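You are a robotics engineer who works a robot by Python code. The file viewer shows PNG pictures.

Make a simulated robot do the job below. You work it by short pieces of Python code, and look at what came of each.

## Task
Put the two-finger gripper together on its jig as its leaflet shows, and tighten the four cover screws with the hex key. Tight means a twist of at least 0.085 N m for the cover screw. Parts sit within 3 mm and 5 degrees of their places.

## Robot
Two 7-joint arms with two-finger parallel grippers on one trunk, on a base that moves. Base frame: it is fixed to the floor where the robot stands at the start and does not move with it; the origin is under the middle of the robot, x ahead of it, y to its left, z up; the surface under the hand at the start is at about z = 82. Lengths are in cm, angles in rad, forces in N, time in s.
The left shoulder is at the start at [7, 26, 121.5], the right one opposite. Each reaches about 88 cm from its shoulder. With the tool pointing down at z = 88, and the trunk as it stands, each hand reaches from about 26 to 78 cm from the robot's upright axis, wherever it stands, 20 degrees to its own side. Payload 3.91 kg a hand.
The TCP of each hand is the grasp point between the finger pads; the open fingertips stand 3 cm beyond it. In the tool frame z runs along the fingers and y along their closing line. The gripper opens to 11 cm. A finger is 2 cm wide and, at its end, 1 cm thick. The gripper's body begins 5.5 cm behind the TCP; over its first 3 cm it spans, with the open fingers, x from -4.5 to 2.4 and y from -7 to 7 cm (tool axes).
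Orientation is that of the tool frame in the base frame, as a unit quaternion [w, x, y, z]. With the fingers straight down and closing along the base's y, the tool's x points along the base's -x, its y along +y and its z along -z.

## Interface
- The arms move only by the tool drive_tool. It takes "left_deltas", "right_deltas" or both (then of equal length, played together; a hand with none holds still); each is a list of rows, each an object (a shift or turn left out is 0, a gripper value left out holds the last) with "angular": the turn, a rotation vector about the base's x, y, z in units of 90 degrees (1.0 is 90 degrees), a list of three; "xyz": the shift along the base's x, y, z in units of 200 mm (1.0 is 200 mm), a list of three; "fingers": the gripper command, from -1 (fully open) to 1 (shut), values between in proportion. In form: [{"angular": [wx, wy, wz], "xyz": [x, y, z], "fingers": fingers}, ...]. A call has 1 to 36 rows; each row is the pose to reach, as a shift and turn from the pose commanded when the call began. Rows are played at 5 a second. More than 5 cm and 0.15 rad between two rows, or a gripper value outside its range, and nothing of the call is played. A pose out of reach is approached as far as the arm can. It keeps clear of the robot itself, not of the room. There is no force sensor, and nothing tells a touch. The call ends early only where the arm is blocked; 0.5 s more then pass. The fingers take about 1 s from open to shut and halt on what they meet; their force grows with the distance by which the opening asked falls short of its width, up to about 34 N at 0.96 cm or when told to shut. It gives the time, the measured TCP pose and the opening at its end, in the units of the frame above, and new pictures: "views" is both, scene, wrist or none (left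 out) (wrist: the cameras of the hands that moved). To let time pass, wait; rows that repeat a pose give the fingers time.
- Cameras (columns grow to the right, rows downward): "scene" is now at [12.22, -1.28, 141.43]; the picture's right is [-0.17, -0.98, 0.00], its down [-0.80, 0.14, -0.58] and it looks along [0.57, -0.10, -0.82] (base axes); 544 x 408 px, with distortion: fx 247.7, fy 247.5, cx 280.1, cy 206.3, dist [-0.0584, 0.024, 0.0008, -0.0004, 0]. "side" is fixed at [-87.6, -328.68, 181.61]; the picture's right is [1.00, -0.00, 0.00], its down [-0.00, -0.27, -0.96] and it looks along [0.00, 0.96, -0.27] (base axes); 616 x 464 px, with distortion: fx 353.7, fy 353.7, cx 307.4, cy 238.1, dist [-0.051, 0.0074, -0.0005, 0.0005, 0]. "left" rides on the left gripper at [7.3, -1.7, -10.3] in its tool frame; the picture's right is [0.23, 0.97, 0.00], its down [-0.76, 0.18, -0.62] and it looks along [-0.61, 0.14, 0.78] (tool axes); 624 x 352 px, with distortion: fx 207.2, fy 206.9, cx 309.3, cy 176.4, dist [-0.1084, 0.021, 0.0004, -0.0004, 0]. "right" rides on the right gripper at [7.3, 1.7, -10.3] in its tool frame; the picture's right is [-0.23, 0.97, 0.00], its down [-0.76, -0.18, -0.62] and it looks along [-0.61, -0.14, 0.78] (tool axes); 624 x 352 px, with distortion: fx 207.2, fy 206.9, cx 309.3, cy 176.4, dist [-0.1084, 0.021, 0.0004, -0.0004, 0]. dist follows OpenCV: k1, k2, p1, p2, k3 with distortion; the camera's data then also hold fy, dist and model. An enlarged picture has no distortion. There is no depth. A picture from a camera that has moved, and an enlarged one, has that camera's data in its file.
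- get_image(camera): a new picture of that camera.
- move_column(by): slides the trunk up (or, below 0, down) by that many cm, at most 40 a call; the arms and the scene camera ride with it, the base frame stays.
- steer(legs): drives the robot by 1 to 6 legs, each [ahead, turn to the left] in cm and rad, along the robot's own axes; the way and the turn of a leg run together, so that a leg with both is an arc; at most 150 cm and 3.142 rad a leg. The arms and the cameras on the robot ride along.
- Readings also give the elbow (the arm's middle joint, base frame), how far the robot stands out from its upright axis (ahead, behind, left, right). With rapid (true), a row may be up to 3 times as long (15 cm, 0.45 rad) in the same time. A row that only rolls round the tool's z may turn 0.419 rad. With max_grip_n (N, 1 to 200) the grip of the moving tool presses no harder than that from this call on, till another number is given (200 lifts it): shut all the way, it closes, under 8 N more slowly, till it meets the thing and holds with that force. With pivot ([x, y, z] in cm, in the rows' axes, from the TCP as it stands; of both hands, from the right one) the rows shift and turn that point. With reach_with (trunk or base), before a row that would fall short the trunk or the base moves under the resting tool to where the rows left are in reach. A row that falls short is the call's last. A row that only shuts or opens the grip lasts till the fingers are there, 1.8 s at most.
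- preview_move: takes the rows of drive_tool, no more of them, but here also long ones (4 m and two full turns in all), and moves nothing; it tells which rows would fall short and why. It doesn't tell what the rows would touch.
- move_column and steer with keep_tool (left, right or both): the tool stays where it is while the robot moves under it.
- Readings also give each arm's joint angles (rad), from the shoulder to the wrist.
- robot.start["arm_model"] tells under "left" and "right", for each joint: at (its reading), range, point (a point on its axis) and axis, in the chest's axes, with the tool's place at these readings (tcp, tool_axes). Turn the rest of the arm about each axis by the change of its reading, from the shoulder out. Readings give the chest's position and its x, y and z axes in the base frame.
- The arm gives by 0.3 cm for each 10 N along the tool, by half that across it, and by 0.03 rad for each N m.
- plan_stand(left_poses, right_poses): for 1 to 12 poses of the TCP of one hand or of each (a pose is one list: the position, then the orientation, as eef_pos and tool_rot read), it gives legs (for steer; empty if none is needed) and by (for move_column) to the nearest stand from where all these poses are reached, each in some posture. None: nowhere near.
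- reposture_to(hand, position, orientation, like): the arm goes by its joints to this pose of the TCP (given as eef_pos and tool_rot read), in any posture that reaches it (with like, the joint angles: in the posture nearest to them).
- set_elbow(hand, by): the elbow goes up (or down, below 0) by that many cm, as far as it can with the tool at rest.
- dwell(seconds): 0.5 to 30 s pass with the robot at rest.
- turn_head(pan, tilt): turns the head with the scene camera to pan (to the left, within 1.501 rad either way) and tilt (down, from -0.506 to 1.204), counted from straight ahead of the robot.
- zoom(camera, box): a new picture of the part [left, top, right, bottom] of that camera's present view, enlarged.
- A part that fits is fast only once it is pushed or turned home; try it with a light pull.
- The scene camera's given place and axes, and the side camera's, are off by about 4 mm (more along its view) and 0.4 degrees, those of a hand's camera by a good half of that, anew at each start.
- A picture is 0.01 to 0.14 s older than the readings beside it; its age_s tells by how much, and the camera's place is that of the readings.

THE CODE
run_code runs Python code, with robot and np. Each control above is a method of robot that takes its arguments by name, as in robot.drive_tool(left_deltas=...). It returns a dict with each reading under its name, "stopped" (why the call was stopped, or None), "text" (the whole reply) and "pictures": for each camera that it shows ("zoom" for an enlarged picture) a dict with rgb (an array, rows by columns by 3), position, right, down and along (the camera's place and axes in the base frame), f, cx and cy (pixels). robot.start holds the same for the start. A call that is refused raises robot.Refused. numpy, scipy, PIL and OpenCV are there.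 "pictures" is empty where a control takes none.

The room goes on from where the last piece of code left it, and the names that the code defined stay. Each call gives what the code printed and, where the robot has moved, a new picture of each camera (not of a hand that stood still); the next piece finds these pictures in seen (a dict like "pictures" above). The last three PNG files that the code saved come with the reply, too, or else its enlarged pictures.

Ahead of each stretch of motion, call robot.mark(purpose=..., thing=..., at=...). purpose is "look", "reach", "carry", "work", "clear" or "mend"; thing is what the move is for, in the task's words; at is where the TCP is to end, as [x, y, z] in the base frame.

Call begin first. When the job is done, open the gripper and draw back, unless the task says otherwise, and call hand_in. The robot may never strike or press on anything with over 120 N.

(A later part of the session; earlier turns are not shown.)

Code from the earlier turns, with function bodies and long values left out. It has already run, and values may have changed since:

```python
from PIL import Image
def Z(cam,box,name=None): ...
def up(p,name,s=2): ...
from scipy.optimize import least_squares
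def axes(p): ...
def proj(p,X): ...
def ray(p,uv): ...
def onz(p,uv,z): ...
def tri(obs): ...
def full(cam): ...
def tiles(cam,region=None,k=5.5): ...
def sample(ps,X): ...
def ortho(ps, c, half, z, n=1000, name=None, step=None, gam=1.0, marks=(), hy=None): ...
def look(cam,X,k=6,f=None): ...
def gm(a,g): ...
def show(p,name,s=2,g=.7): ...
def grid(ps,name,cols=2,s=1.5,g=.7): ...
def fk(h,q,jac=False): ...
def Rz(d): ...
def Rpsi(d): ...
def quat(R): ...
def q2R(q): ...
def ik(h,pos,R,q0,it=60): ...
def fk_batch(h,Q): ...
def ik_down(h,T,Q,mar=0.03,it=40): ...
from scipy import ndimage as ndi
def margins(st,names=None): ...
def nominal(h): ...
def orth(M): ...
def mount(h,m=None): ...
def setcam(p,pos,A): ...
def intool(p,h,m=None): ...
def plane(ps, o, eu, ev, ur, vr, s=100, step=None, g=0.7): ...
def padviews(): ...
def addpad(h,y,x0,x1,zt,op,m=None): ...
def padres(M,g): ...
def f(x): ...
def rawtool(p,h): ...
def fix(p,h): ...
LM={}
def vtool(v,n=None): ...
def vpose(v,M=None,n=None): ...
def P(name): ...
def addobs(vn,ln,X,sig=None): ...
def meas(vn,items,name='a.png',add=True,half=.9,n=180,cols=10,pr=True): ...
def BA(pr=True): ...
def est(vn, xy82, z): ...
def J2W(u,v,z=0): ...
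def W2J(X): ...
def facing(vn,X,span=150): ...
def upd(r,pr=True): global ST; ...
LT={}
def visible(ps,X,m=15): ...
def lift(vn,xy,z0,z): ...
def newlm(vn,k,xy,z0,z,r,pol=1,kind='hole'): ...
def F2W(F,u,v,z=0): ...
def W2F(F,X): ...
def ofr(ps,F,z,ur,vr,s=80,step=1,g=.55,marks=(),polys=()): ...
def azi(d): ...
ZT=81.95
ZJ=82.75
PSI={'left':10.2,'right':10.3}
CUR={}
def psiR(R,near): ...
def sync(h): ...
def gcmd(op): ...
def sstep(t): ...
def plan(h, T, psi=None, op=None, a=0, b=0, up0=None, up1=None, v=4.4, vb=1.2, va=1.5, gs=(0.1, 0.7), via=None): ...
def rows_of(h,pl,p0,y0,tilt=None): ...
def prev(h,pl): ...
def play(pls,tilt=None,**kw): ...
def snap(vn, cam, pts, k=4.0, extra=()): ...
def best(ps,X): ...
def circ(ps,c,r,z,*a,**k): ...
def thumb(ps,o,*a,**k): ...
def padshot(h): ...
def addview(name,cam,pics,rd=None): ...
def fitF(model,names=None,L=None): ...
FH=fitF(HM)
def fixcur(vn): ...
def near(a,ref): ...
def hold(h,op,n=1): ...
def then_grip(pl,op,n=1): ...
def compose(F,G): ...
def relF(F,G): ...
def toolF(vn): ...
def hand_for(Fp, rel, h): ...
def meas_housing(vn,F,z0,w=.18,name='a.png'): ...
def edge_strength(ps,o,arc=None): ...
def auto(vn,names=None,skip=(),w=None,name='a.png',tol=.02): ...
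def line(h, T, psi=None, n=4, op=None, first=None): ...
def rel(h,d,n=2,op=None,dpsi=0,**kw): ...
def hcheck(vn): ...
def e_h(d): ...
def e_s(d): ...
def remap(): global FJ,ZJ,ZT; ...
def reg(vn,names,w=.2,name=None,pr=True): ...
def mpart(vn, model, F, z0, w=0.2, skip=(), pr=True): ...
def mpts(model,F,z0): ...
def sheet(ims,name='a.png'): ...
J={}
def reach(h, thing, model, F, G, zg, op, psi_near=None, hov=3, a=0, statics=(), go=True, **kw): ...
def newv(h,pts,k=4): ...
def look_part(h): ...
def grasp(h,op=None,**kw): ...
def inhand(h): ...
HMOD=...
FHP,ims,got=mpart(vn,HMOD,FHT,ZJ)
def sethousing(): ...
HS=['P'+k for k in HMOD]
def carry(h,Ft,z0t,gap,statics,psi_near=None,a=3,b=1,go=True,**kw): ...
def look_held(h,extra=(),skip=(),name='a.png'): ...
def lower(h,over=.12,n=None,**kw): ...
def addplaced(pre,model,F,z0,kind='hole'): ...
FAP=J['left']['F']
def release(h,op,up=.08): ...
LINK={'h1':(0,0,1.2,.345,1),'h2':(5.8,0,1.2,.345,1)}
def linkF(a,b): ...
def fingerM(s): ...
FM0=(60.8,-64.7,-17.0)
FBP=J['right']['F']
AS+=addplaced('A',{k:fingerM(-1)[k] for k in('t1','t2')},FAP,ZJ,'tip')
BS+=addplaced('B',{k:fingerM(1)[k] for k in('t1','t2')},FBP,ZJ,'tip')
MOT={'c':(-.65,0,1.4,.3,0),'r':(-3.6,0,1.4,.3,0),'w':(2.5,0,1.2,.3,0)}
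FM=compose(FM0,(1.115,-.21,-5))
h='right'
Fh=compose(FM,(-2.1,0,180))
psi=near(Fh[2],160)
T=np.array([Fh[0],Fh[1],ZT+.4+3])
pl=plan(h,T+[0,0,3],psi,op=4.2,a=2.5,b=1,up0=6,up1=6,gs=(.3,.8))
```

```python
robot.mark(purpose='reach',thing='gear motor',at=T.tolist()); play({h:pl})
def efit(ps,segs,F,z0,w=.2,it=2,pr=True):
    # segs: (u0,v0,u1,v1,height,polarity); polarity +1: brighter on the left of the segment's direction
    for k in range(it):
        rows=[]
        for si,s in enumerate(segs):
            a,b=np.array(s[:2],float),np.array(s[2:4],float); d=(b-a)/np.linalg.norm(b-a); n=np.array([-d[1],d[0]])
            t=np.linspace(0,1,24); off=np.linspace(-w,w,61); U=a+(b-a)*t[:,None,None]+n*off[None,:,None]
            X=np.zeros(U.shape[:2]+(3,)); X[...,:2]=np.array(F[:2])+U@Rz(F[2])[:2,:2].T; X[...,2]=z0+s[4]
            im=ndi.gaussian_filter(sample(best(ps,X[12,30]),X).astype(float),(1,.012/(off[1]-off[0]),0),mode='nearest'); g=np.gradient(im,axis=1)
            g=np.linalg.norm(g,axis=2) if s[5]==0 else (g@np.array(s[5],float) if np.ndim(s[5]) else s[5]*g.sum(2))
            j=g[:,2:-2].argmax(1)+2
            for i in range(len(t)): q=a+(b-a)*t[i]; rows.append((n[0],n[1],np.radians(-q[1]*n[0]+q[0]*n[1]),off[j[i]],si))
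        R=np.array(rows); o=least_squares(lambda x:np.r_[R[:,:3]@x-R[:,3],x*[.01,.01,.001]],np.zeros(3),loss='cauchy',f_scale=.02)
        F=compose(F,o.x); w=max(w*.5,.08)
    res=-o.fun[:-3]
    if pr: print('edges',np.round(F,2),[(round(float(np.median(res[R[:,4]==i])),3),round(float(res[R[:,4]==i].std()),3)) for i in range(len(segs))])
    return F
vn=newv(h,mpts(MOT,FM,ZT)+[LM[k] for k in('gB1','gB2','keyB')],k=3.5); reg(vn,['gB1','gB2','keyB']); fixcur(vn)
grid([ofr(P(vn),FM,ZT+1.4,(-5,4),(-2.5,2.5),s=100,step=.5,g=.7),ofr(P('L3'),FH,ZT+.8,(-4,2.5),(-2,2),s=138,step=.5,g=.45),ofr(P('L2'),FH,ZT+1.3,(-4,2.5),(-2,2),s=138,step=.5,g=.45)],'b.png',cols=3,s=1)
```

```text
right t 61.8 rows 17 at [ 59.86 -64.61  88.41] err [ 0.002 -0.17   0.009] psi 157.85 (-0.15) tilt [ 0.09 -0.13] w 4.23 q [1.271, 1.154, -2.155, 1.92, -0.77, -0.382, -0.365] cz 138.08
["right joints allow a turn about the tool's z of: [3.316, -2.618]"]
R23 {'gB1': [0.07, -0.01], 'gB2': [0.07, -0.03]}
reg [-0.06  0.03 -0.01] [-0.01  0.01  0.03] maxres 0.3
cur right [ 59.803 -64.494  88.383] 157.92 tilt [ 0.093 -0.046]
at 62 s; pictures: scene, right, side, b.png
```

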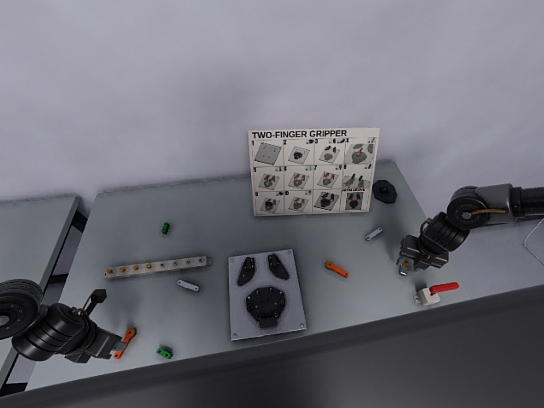

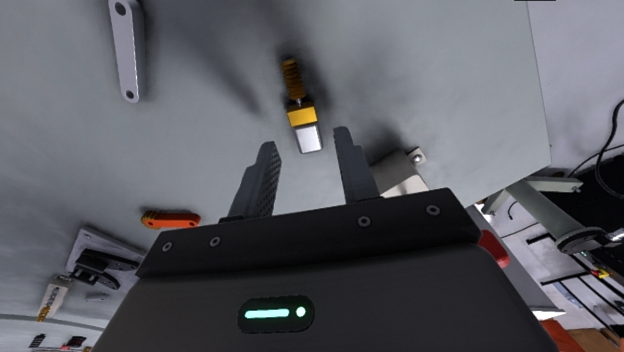

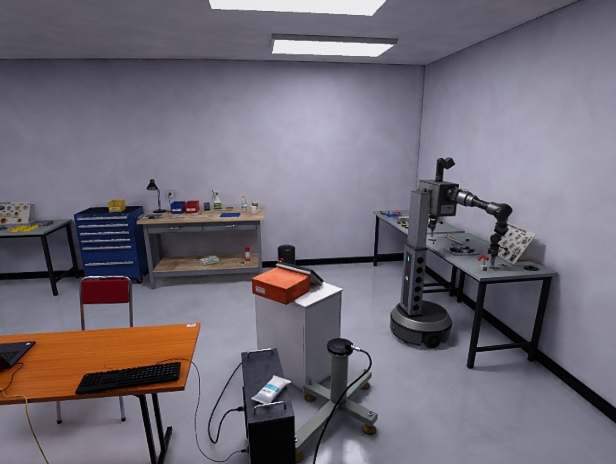

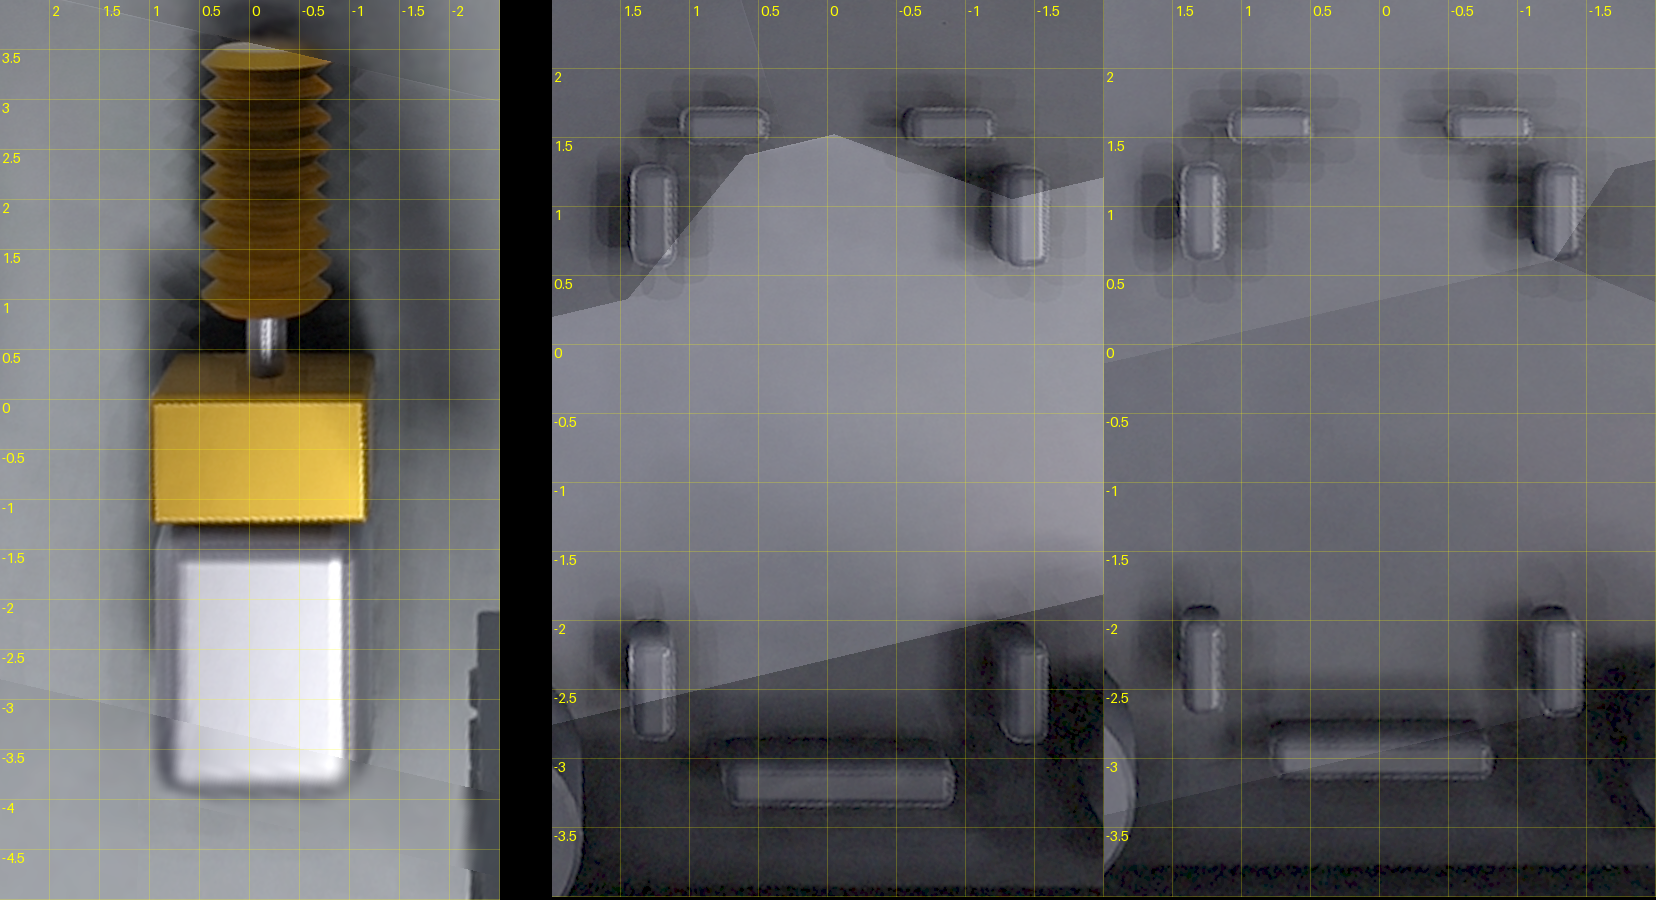

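```python
BR=(1,0,-1)
MSEG=[(-1.15,-1.09,-.15,-1.09,1.38,BR),(-.15,1.09,-1.15,1.09,1.38,BR),(-1.29,.85,-1.29,-.85,1.38,BR),(-.02,-.85,-.02,.85,1.38,0)]
FM=efit(P(vn),MSEG,compose(FM,(.04,-.1,0)),ZT,w=.15)
FM=(FM[0],FM[1],-22.0+0*FM[2]) if abs(FM[2]+22)>1.2 else FM
Fh=compose(FM,(-2.05,0,180)); T=[Fh[0],Fh[1],ZT+.4+3]; print(T)
play({h:then_grip(line(h,T,near(Fh[2],PSI[h]),n=4,first=1,op=3.6),0)})
vn=newv(h,mpts(MOT,FM,ZT)+[LM[k] for k in('gB1','gB2')],k=3.5); reg(vn,['gB1','gB2']); fixcur(vn)
Ft,zt=toolF(vn); FM=efit(P(vn),MSEG,FM,ZT,w=.2); print('hand in part',np.round(relF(FM,Ft),2),zt-ZT)
box=[(0,1.1),(0,-1.1),(-1.3,-1.1),(-1.3,1.1)]
ofr(P(vn),FM,ZT+1.4,(-5,4),(-2.5,2.5),s=70,step=.5,g=.7,polys=[box]).save('b.png')
```

```text
edges [ 61.83 -65.33 -21.  ] [(0.044, 0.006), (0.009, 0.006), (0.006, 0.003), (0.069, 0.019)]
[np.float64(59.91468588705086), np.float64(-64.59189595892063), 85.40082369556977]
right t 63.7 rows 6 at [ 59.83 -64.58  85.21] err [-0.085  0.012 -0.191] psi 158.91 (-0.09) tilt [ 0. -0.] w 2.12 q [1.194, 1.108, -2.155, 1.831, -0.689, -0.372, -0.422] cz 138.08
["right joints allow a turn about the tool's z of: [3.491, -2.618]"]
R24 {'gB1': [0.03, -0.03]}
reg [-0.03  0.01  0.01] [ 0.   -0.    0.01] maxres 0.1
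cur right [ 59.971 -64.582  85.286] 158.95 tilt [ 0.138 -0.07 ]
edges [ 61.89 -65.33 -20.08] [(0.012, 0.021), (0.023, 0.012), (0.004, 0.002), (0.086, 0.036)]
hand in part [ -2.06   0.04 179.03] 3.285227729730252
at 64 s; pictures: scene, right, side, b.png
```

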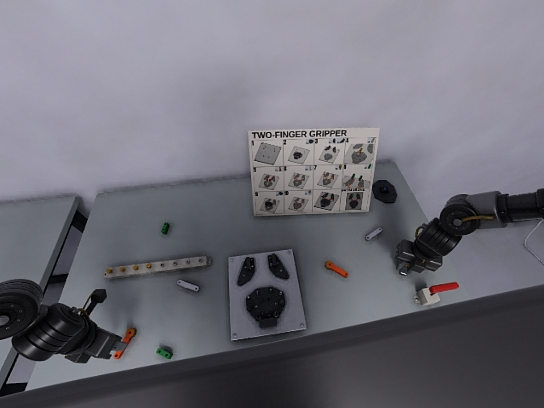

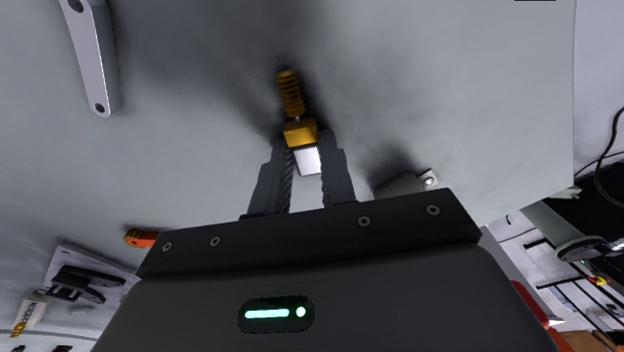

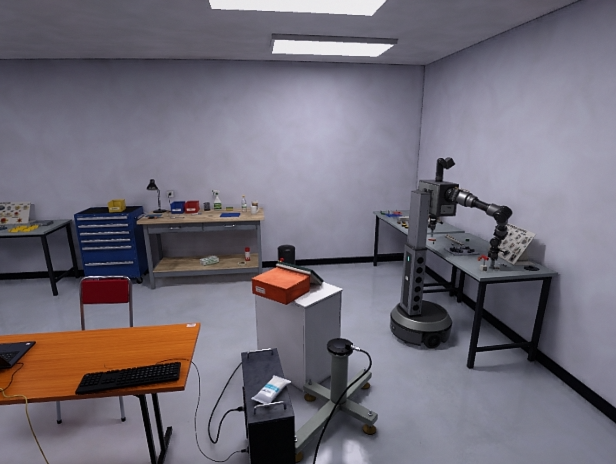

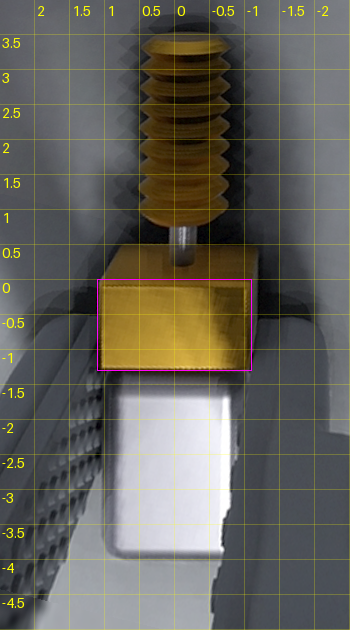

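```python
j=J[h]; j['rel']=relF((0,0,0),(0,0,0)); Fh_in=(-2.06,.03,180.); j['rel']=relF(Fh_in,(0,0,0)); j['dz']=zt-ZT
def motor_meas(vn,F,z0):
    Fm=efit(P(vn),MSEG[:3],F,z0,w=.12); c=F2W(Fm,-.8,0); o=c-Rz(F[2])@np.array([-.8,0,0]); Fm=(o[0],o[1],F[2])
    return Fm,[ofr(P(vn),Fm,z0+1.4,(-2,1),(-1.5,1.5),s=80,step=.5,g=.7,polys=[box])],{}
j['meas']=motor_meas
def look_held(h,extra=(),skip=(),name='a.png'):
    j=J[h]; F=compose((*CUR[h][:2],PSI[h]),j['rel']); z0=CUR[h][2]-j['dz']
    vn=newv(h,mpts(j['model'],F,z0)+[LM[k] for k in j['statics']]+list(extra)); j['vn']=vn
    i0=reg(vn,j['statics']); Ft,zt=toolF(vn); fixcur(vn)
    if 'meas' in j:
        Fm,ims,got=j['meas'](vn,compose(Ft,j['rel']),zt-j['dz']); sheet(ims,'b.png'); ims=[]
    else: Fm,ims,got=mpart(vn,j['model'],compose(Ft,j['rel']),zt-j['dz'],skip=skip)
    sheet(ims+i0,name)
    r=relF(Ft,Fm); print(vn,'shift in hand',np.round(relF(compose(Ft,j['rel']),Fm),2),'gap %.2f'%(zt-j['dz']-j['z0t']))
    j['rel']=r; j['F']=Fm
    print('  off target',{k:(F2W(Fm,*m[:2])-F2W(j['Ft'],*m[:2]))[:2].round(2).tolist() for k,m in j['model'].items()})
_play=play
import io,contextlib
def play(pls,**kw):
    b=io.StringIO()
    with contextlib.redirect_stdout(b): r=_play(pls,**kw)
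    print('\n'.join(l for l in b.getvalue().strip().split('\n') if 'joints allow' not in l or len(l)>75)); return r
carry(h,compose(FHP,(1.40,0,0)),ZJ+.8,.9,HS+AS[:2]+BS[:2],a=4,b=2.8,up0=5,up1=5,va=2)
```

```text
17 rows; every row is in reach top 93.9
right t 67.5 rows 17 at [ 48.27 -21.39  88.08] err [ 0.053 -0.124  0.094] psi 188.72 (0.13) tilt [0. 0.] w 2.12 q [1.203, -0.124, -2.105, 1.813, -1.182, -0.468, 0.4] cz 138.1
R25 {'Phb1L': [0.09, -0.0], 'Phb1R': [0.13, -0.0], 'Php1L': [0.1, -0.02], 'Php1R': [0.1, -0.01], 'Php2R': [0.11, -0.01], 'Bp1': [0.09, -0.01], 'Bp2': [0.12, -0.0]}
reg [-0.1   0.01  0.01] [-0.03  0.   -0.  ] maxres 1.2
cur right [ 48.17  -21.276  88.024] 188.62 tilt [-0.008 -0.051]
edges [ 50.2  -20.98   9.2 ] [(0.002, 0.026), (0.003, 0.003), (0.0, 0.002)]
R25 shift in hand [-0.01  0.01  0.  ] gap 0.94
  off target {'c': [-0.06, -0.0], 'r': [-0.06, -0.01], 'w': [-0.06, -0.0]}
at 68 s; pictures: scene, right, side, b.png, a.png
```

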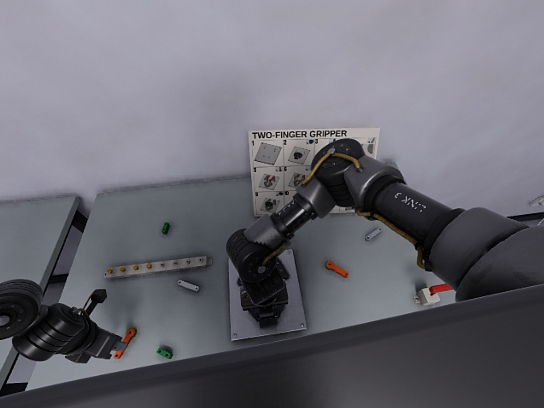

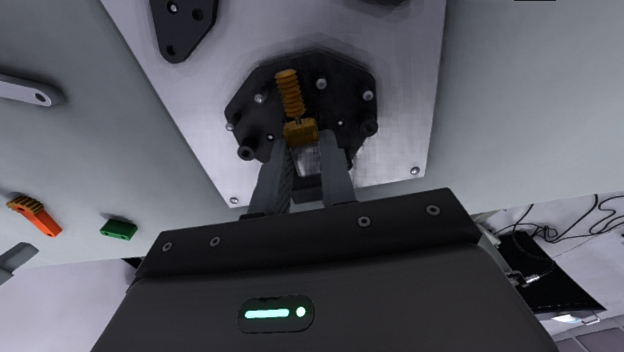

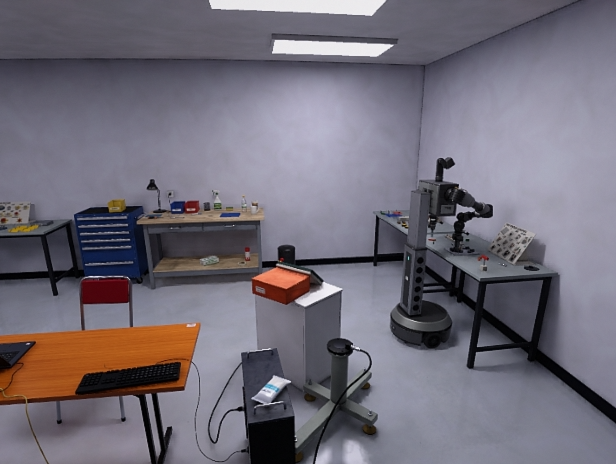

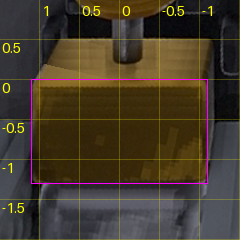

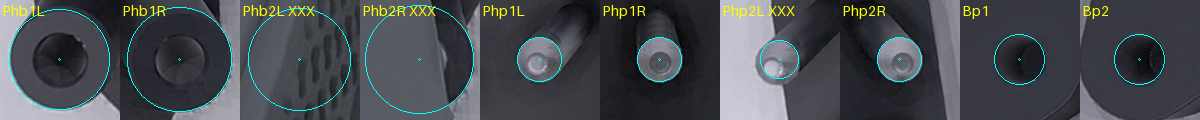

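```python
lower(h,over=.15,n=4); look_held(h)
```

```text
right t 68.5 rows 4 at [ 48.27 -21.47  86.99] err [ 0.042 -0.198  0.054] psi 188.72 (0.13) tilt [0. 0.] w 2.12 q [1.185, -0.12, -2.115, 1.785, -1.166, -0.475, 0.37] cz 138.11
R26 {'Phb1L': [0.13, -0.15], 'Phb1R': [0.13, -0.07], 'Php1L': [0.08, -0.12], 'Php1R': [0.08, -0.1], 'Php2R': [0.1, -0.08], 'Bp1': [0.04, -0.13], 'Bp2': [0.07, -0.14]}
reg [-0.06  0.1   0.08] [-0.02  0.02 -0.03] maxres 1.2
cur right [ 48.237 -21.316  87.127] 188.68 tilt [ 0.013 -0.14 ]
edges [ 50.27 -21.02   9.27] [(0.006, 0.02), (0.005, 0.005), (0.001, 0.003)]
R26 shift in hand [-0. -0.  0.] gap 0.04
  off target {'c': [0.01, -0.04], 'r': [0.01, -0.05], 'w': [0.01, -0.04]}
at 69 s; pictures: scene, right, side, b.png, a.png
```

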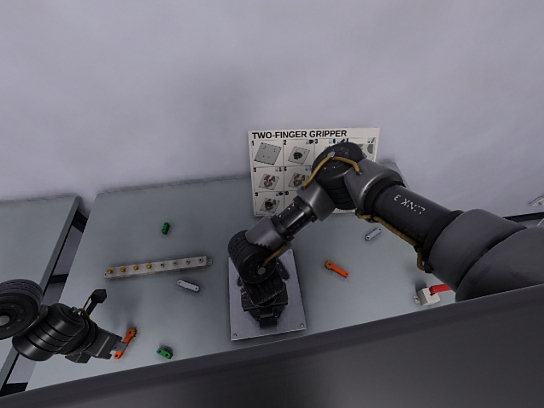

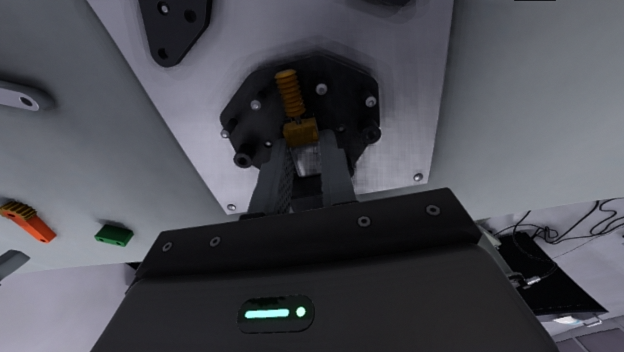

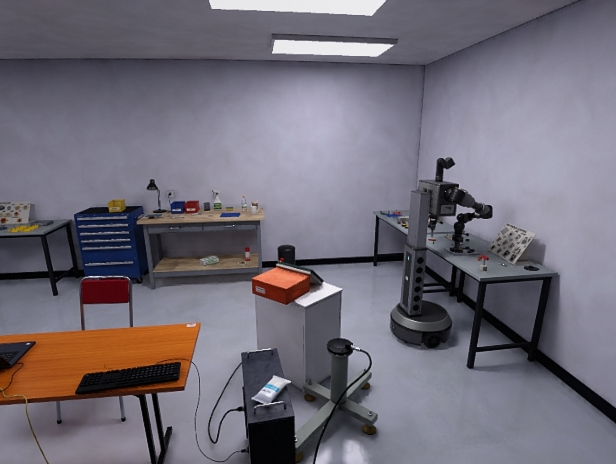

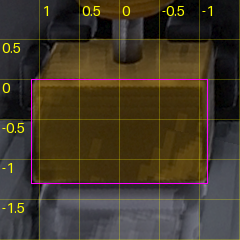

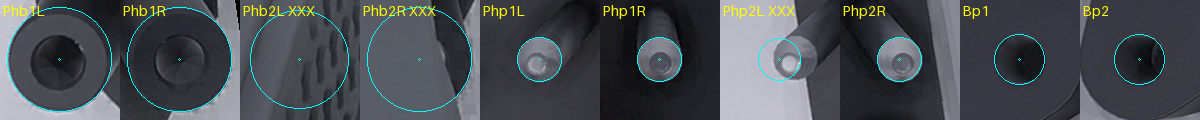

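```python
release(h,3.1)
reach(h,'gear link',LINK,linkF('oB1','oB2'),(3.2,0,0),.25,3.2,psi_near=236,hov=2.5,a=3.2,up0=3,up1=5,statics=['gB1','gB2','bFR','bNR']+AS[:2],va=2)
```

```text
right t 69.3 rows 1 at [ 48.26 -21.29  87.03] err [ 0.023  0.026 -0.177] psi 188.72 (0.04) tilt [0.11 0.01] w 3.15 q [1.183, -0.122, -2.117, 1.782, -1.164, -0.478, 0.368] cz 138.1
11 rows; every row is in reach
right t 71.8 rows 11 at [ 59.6  -43.5   87.66] err [ 0.067  0.076 -0.091] psi 236.72 (-0.04) tilt [0.1  0.05] w 3.15 q [1.29, 0.574, -2.168, 1.965, -0.93, -0.49, -1.082] cz 138.09
R27 {'gB1': [0.09, 0.17], 'gB2': [0.09, 0.19], 'bNR': [0.05, 0.05]}
reg [-0.08 -0.08  0.02] [-0.04 -0.02 -0.13] maxres 0.4
part [  61.26  -40.88 -123.17] {'h1': [-0.0, -0.0, 0.343], 'h2': [0.0, -0.0, 0.348]}
cur right [ 59.534 -43.549  87.715] 236.73 tilt [0.042 0.056]
R27 hand from grasp pose [-0.02  0.01 -0.1 ]
at 72 s; pictures: scene, right, side, a.png
```

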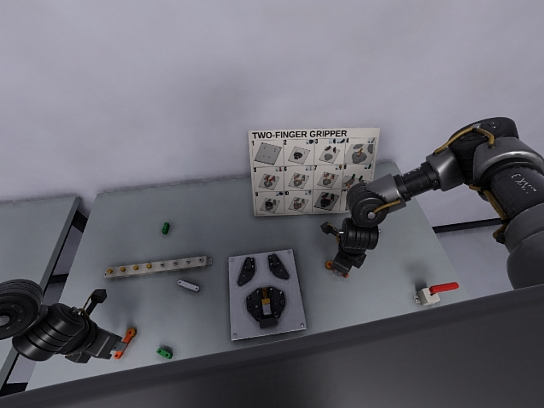

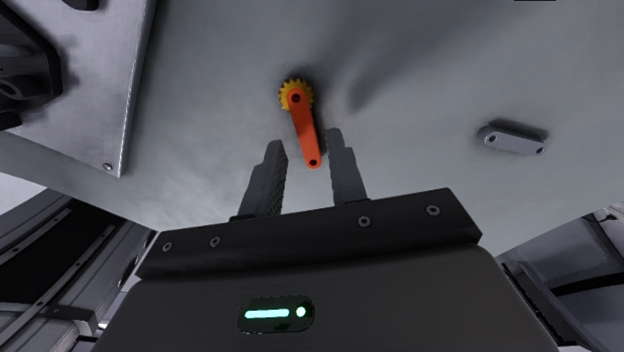

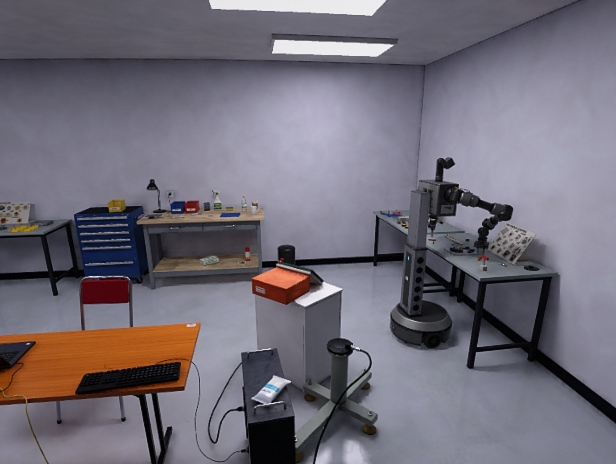

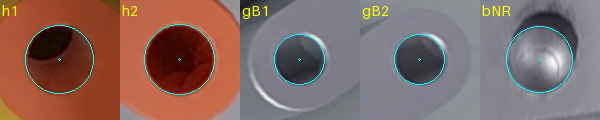

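```python
def survey(name='b.png',z=None,skipH=(),skipF=(),extra=['gA1','gA2','gB1','gB2','pF1','pF2']):
    global FHP,FAP,FBP
    J4=['bFL','bFR','bNL','bNR']
    vn=newv('scene',[LM[k] for k in J4+[e for e in extra if e in LT]]+[F2W(FJ,u,v,ZJ+1) for u in(-9,-5,0,5,9) for v in(-7,0,7)],k=6)
    reg(vn,J4+extra)
    out=[]
    for nm,m,F,sk in(('housing',HMOD,FHP,skipH),('A',fingerM(-1),FAP,skipF),('B',fingerM(1),FBP,skipF)):
        Fm,_,got=mpart(vn,m,F,ZJ,skip=sk,pr=False); out.append(Fm)
        print(nm,len(got),'moved',{k:(got[k][:2]-F2W(F,*m[k][:2])[:2]).round(2).tolist() for k in got})
    ofr(P(vn),FJ,z or ZJ+2,(-12,12),(-10,10),s=38,step=0,g=.55).save(name); return vn,out
vs,Fs=survey()
J[h]['statics']=['gB1','gB2','bNR']; grasp(h,op=2.6)
```

```text
S28 {'bFL': [0.02, 0.01], 'bFR': [0.05, 0.01], 'bNL': [0.0, 0.02], 'bNR': [0.03, -0.03], 'gA1': [0.01, 0.01], 'gA2': [0.02, 0.01], 'gB2': [-0.0, 0.03], 'pF1': [0.01, 0.01], 'pF2': [0.01, 0.02]}
reg [-0.01  0.01  0.  ] [-0.01  0.   -0.01] maxres 0.9
housing 8 moved {'hb1L': [0.01, 0.01], 'hb1R': [-0.03, -0.02], 'hb2L': [-0.02, -0.01], 'hb2R': [0.01, -0.02], 'hp1L': [-0.02, -0.01], 'hp1R': [-0.02, -0.01], 'hp2L': [-0.03, -0.01], 'hp2R': [-0.01, -0.01]}
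A 4 moved {'d1': [0.03, -0.01], 'p1': [0.0, -0.02], 't1': [0.01, -0.04], 't2': [0.01, -0.04]}
B 5 moved {'d1': [-0.01, -0.01], 'd2': [0.01, 0.01], 'p1': [-0.01, -0.01], 't1': [-0.03, -0.0], 't2': [-0.02, -0.02]}
right t 73.5 rows 5 at [ 59.53 -43.64  85.31] err [ 0.021 -0.078  0.059] psi 236.72 (-0.11) tilt [0. 0.] w 1.38 q [1.236, 0.564, -2.171, 1.894, -0.885, -0.499, -1.141] cz 138.04
R29 {'gB1': [0.08, 0.09], 'gB2': [0.07, 0.13], 'bNR': [-0.09, 0.0]}
reg [-0.05 -0.02 -0.01] [-0.08 -0.07 -0.16] maxres 0.6
part [  61.3   -40.93 -123.15] {'h1': [-0.01, -0.0, 0.345], 'h2': [0.01, -0.0, 0.35]}
cur right [ 59.538 -43.647  85.28 ] 236.68 tilt [-0.038  0.031]
R29 hand in part [ 3.24  0.01 -0.17] dz 3.28
at 74 s; pictures: scene, right, side, b.png, a.png
```

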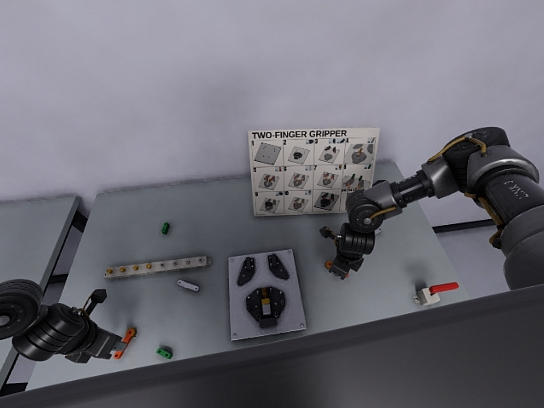

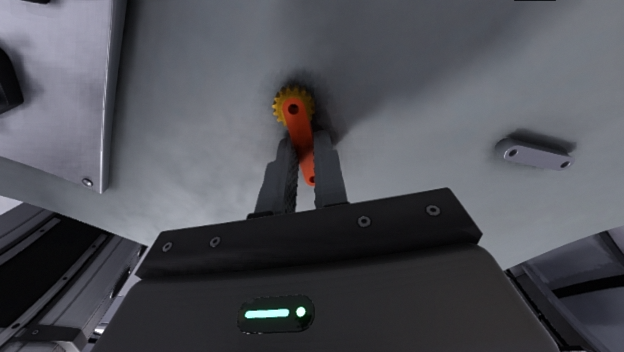

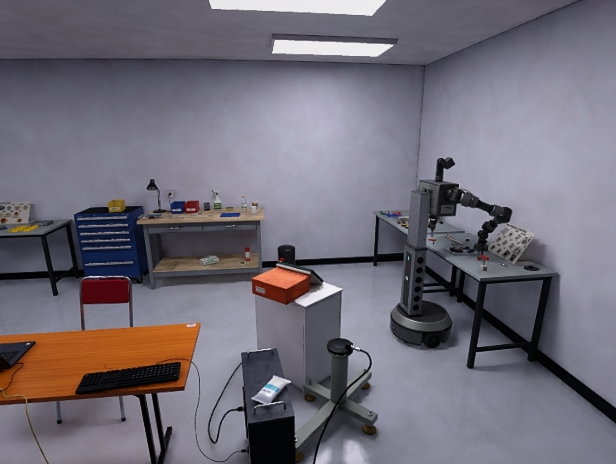

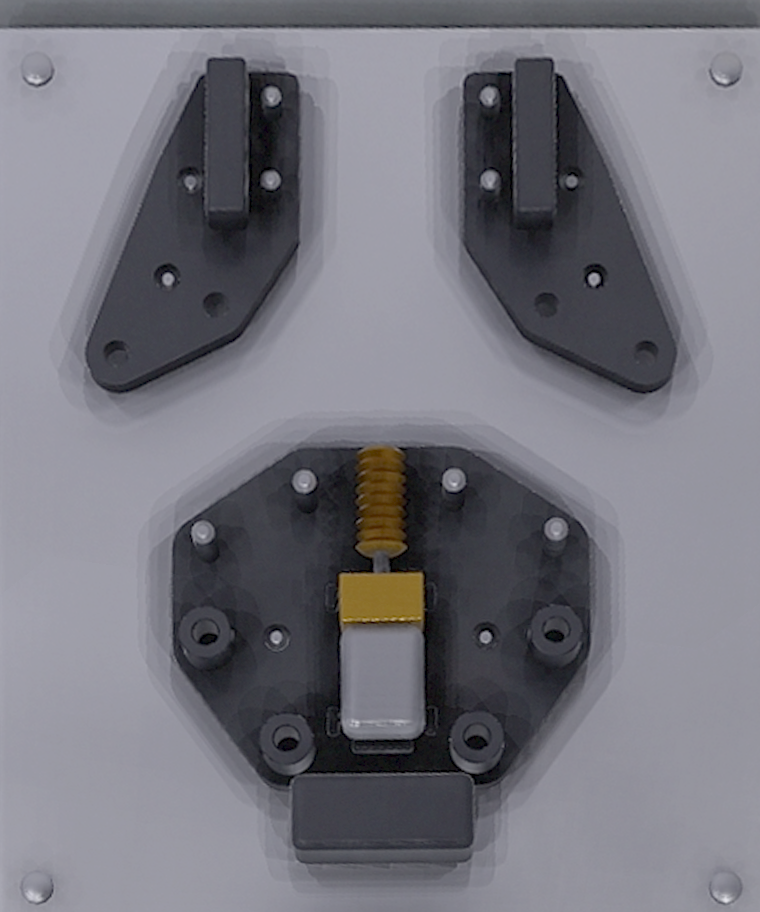

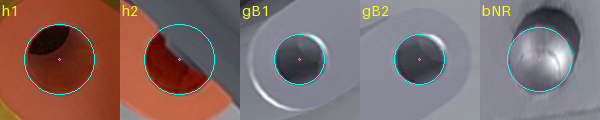

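```python
def upd_statics(Fs):
    global FHP,FAP,FBP
    av=lambda a,b:tuple((np.array(a)+np.array([b[0],b[1],near(b[2],a[2])]))/2)
    FHP=av(FHP,Fs[0]); FAP=av(FAP,Fs[1]); FBP=av(FBP,Fs[2]); sethousing()
    for pre,s,F in(('A',-1,FAP),('B',1,FBP)):
        addplaced(pre,{k:fingerM(s)[k] for k in('p1','p2')},F,ZJ); addplaced(pre,{k:fingerM(s)[k] for k in('t1','t2')},F,ZJ,'tip')
upd_statics(Fs)
for k in('oB1','oB2'): LT.pop(k)
def linkT(p,q): return (LM[p][0],LM[p][1],azi(LM[q]-LM[p]))
print([round(float(np.linalg.norm((LM[a]-LM[b])[:2])),3) for a,b in(('Php1R','Ap1'),('Php2R','Ap2'),('Php1L','Bp1'),('Php2L','Bp2'))])
carry(h,linkT('Php1R','Ap1'),ZJ+.8,2.7,HS+AS+BS+['bFR','bFL'],psi_near=343,a=2,b=1,up0=6,up1=3,va=2)
```

```text
[5.822, 5.811, 5.838, 5.857]
17 rows; every row is in reach top 92.6
right t 77.4 rows 17 at [ 55.75 -23.33  89.74] err [-0.078  0.212 -0.04 ] psi 342.75 (0.13) tilt [-0.26 -0.19] w 1.38 q [1.389, -0.042, -2.204, 1.791, -0.991, -0.304, -2.433] cz 137.91
R30 {'Phb1R': [-0.06, 0.03], 'Phb2R': [-0.06, 0.02], 'Php1L': [-0.09, 0.02], 'Php2L': [-0.1, 0.01], 'Php2R': [-0.08, 0.03], 'At1': [-0.08, 0.01], 'At2': [-0.1, 0.01], 'Bp1': [-0.1, 0.02], 'Bp2': [-0.08, 0.02], 'Bt1': [-0.11, -0.01], 'Bt2': [-0.12, 0.01], 'bFL': [-0.12, 0.01]}
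reg [ 0.08 -0.02  0.03] [-0.   -0.   -0.03] maxres 1.3
cur right [ 55.826 -23.388  89.808] 342.77 tilt [-0.167 -0.082]
ONE POINT ONLY
part [ 52.72 -22.43 342.93] {'h1': [0.0, 0.0, 0.335]}
R30 shift in hand [-0.01  0.01  0.  ] gap 2.73
  off target {'h1': [-0.01, 0.16], 'h2': [-0.01, 0.17]}
at 77 s; pictures: scene, right, side, a.png
```

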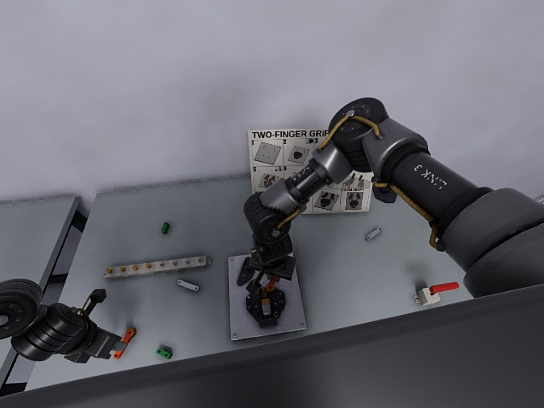

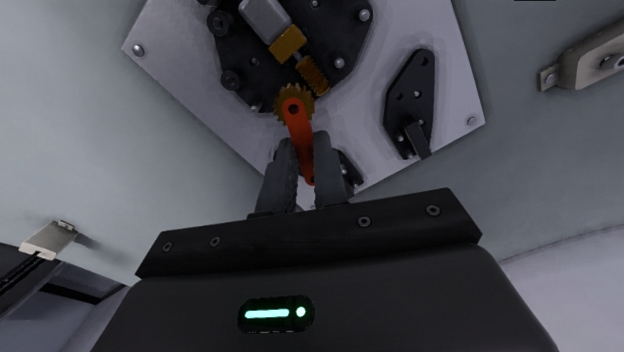

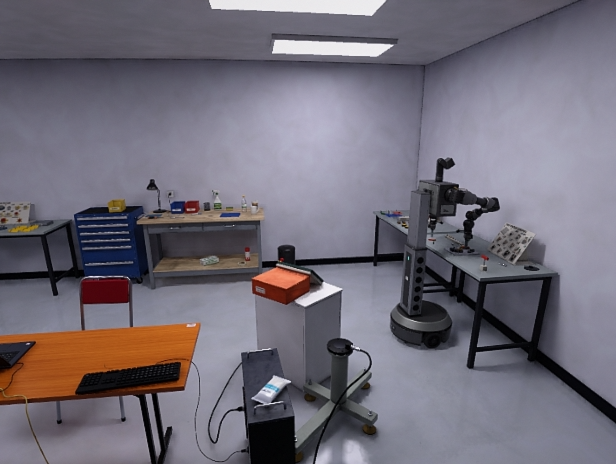

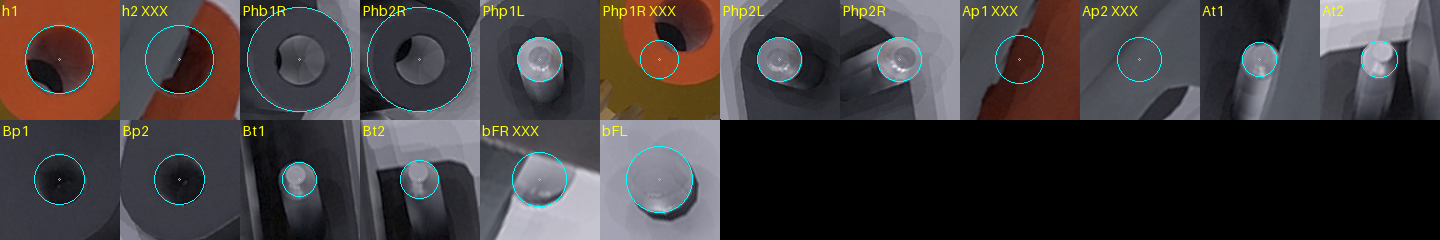

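```python
def lower(h,over=.12,n=None,d1=.15,**kw):
    j=J[h]; o,psi=hand_for(j['Ft'],j['rel'],h); T=np.array([*o,j['z0t']+j['dz']-over]); n=n or max(3,int(np.ceil((CUR[h][2]-T[2])/.5)))
    pl=line(h,T,psi,n=n+1,first=1); pl[:,2]=np.linspace(CUR[h][2]-d1,T[2],n+1); j['Tend']=T; return play({h:pl},**kw)
lower(h); look_held(h)
```

```text
right t 79.1 rows 7 at [ 55.72 -23.63  87.09] err [-0.112 -0.077  0.13 ] psi 342.75 (0.13) tilt [-0.26 -0.19] w 1.38 q [1.333, -0.044, -2.236, 1.724, -0.953, -0.326, -2.489] cz 137.91
R31 {'Phb1R': [0.01, -0.08], 'Phb2R': [0.03, -0.07], 'Php1L': [0.0, -0.12], 'Php1R': [-0.0, -0.1], 'Php2L': [0.02, -0.13], 'Php2R': [-0.01, -0.09], 'At1': [-0.01, -0.08], 'Bp1': [-0.02, -0.09], 'Bp2': [-0.0, -0.1], 'Bt1': [-0.05, -0.07], 'bFL': [-0.08, -0.12]}
reg [-0.01  0.09  0.04] [-0.    0.   -0.05] maxres 2.0
cur right [ 55.816 -23.59   87.084] 342.73 tilt [-0.138 -0.268]
ONE POINT ONLY
part [ 52.71 -22.64 342.9 ] {'h1': [0.0, 0.0, 0.369]}
R31 shift in hand [-0. -0.  0.] gap 0.00
  off target {'h1': [-0.02, -0.04], 'h2': [-0.02, -0.03]}
at 79 s; pictures: scene, right, side, a.png
```

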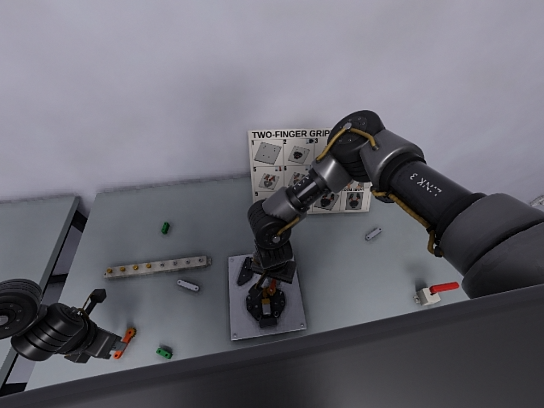

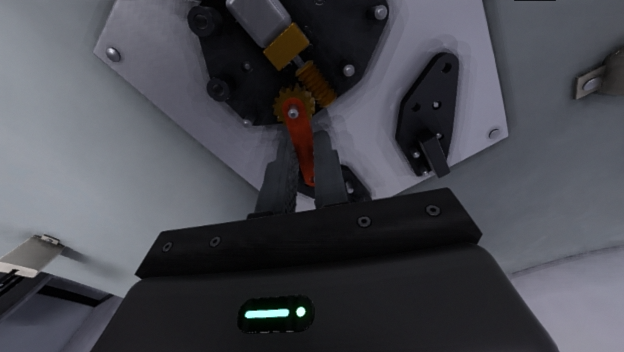

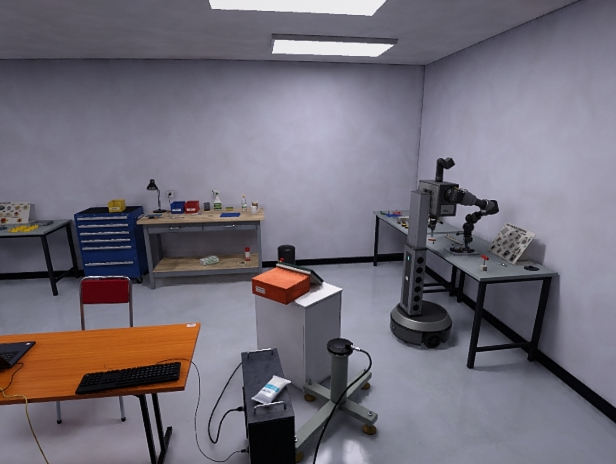

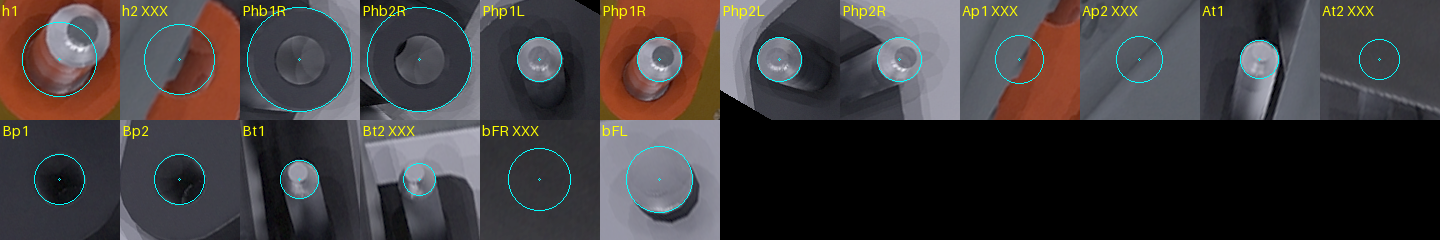

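```python
FO_R=J[h]['F']; release(h,2.3)
reach(h,'plain link',LINK,linkF('gB1','gB2'),(2.9,0,0),.25,3.0,psi_near=303,hov=3,a=3,up0=4,up1=5,statics=['cp1L','cp2L','cb1L','cb2L','cp1R'],va=1.5,gs=(.3,.8))
```

```text
right t 79.9 rows 1 at [ 55.71 -23.6   87.07] err [-0.106 -0.01  -0.094] psi 342.75 (0.02) tilt [-0.26 -0.19] w 2.26 q [1.333, -0.044, -2.236, 1.724, -0.953, -0.325, -2.489] cz 137.9
14 rows; every row is in reach
right t 83.0 rows 14 at [ 72.64 -57.72  88.05] err [ 0.217 -0.154 -0.201] psi 303.44 (0.00) tilt [0. 0.] w 3.0 q [1.381, 0.81, -2.194, 1.553, -0.808, -0.119, -2.806] cz 138.09
R32 {}
part [ 70.77 -55.15 -56.45] {'h1': [0.01, -0.0, 0.347], 'h2': [-0.01, -0.0, 0.342]}
cur right [ 72.675 -57.674  88.125] 303.45 tilt [-0.026 -0.098]
R32 hand from grasp pose [ 0.25  0.19 -0.1 ]
at 83 s; pictures: scene, right, side, a.png
```

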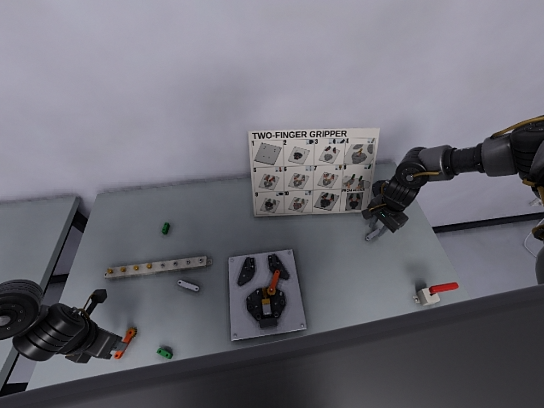

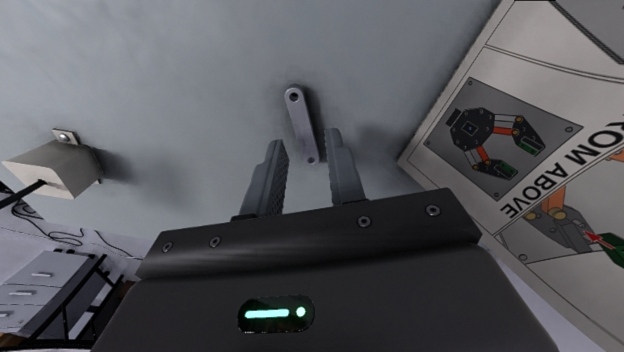

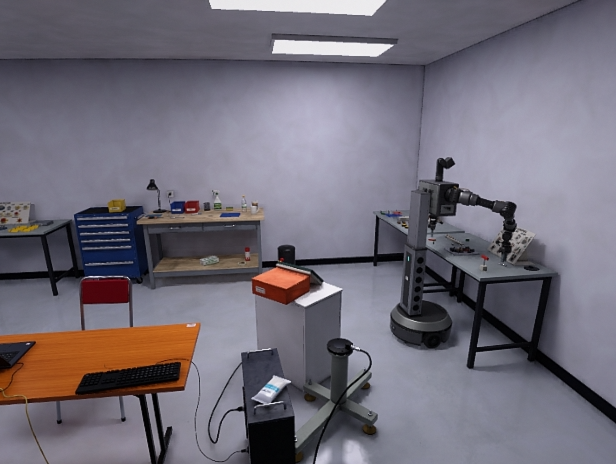

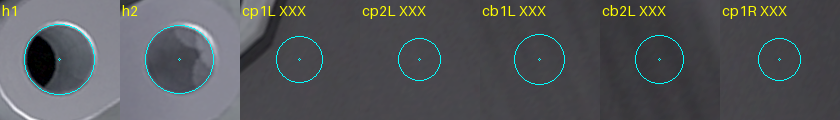

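```python
h='left'; look_part(h)
d=relF(compose(J[h]['F'],J[h]['G']),toolF(J[h]['vn'])[0])
if np.hypot(d[0],d[1])<.4:
    robot.mark(purpose='reach',thing='gear link',at=J[h]['T'].tolist()); grasp(h,op=2.6)
```

```text
L33 {'pN1': [0.05, -0.21], 'pN2': [0.04, -0.23]}
reg [-0.06  0.19 -0.02] [ 0.02  0.01 -0.02] maxres 0.4
part [ 41.27  16.14 162.17] {'h1': [0.0, -0.0, 0.345], 'h2': [-0.0, 0.0, 0.349]}
cur left [38.247 17.128 89.228] -197.93 tilt [-0.057 -0.314]
L33 hand from grasp pose [-0.02 -0.02 -0.1 ]
left t 84.9 rows 6 at [38.27 17.1  85.3 ] err [ 0.045 -0.017  0.049] psi -197.83 (-0.00) tilt [-0.15 -0.21] w 1.35 q [1.047, 1.089, -2.11, 2.051, -0.691, -0.623, -1.33] cz 138.11
L34 {'pN1': [0.04, 0.01], 'pN2': [0.03, -0.0]}
reg [-0.03  0.    0.01] [ 0.    0.   -0.01] maxres 0.3
part [ 41.26  16.12 162.11] {'h1': [-0.01, 0.0, 0.345], 'h2': [0.01, 0.0, 0.351]}
cur left [38.289 17.085 85.298] -197.97 tilt [-0.122 -0.151]
L34 hand in part [ 3.12 -0.01 -0.09] dz 3.3
at 85 s; pictures: scene, left, side, a.png
```

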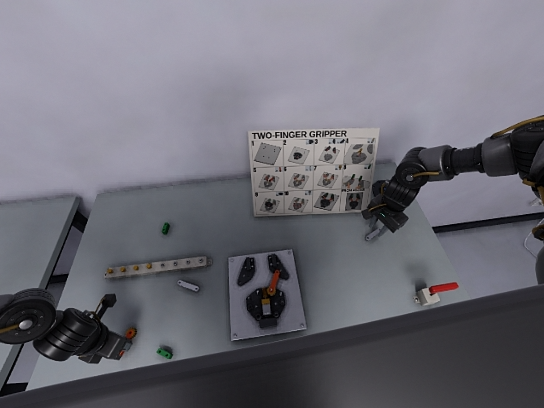

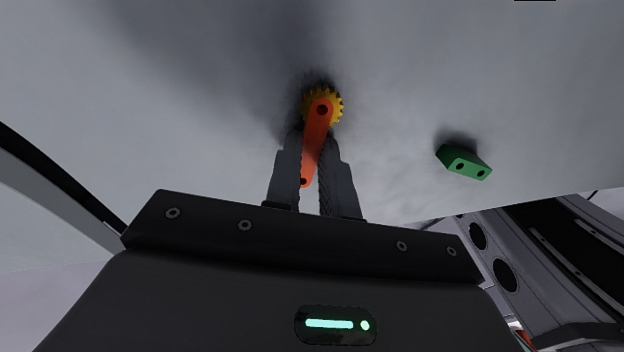

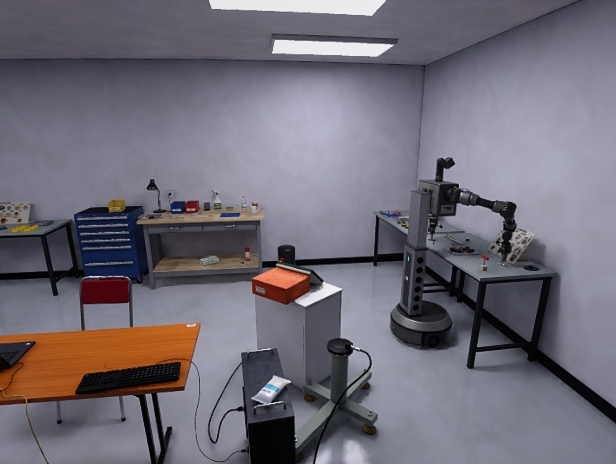

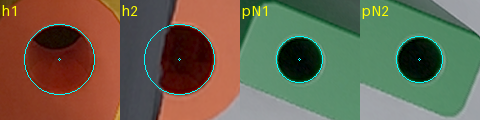

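```python
for k in('oA1','oA2'): LT.pop(k)
carry(h,linkT('Php1L','Bp1'),ZJ+.8,2.7,HS+AS+BS+['bFR','bFL'],psi_near=-327,a=2.5,b=1,up0=6,up1=3,va=2)
```

```text
20 rows; every row is in reach top 92.8
left t 89.4 rows 20 at [ 54.73 -17.23  89.8 ] err [-0.038 -0.19   0.002] psi -326.90 (0.14) tilt [ 0.25 -0.04] w 1.35 q [1.302, -0.019, -2.072, 1.747, -1.122, -0.353, -2.559] cz 137.94
L35 {'Phb1L': [0.04, -0.08], 'Phb2L': [0.01, -0.09], 'Php1R': [0.03, -0.15], 'Php2L': [0.06, -0.1], 'Php2R': [0.02, -0.15], 'Ap2': [0.08, -0.11], 'At1': [0.08, -0.12], 'At2': [0.08, -0.11], 'Bt1': [0.06, -0.09], 'Bt2': [0.06, -0.09], 'bFR': [0.01, -0.07], 'bFL': [0.06, -0.06]}
reg [-0.04  0.12 -0.05] [-0.03 -0.04 -0.02] maxres 2.5
cur left [ 54.72  -17.161  89.733] -326.88 tilt [ 0.301 -0.236]
part [  52.11  -18.89 -326.79] {'h1': [-0.01, 0.0, 0.342], 'h2': [0.01, -0.0, 0.343]}
L35 shift in hand [-0.01 -0.02  0.01] gap 2.63
  off target {'h1': [-0.03, -0.15], 'h2': [-0.04, -0.14]}
at 89 s; pictures: scene, left, side, a.png
```

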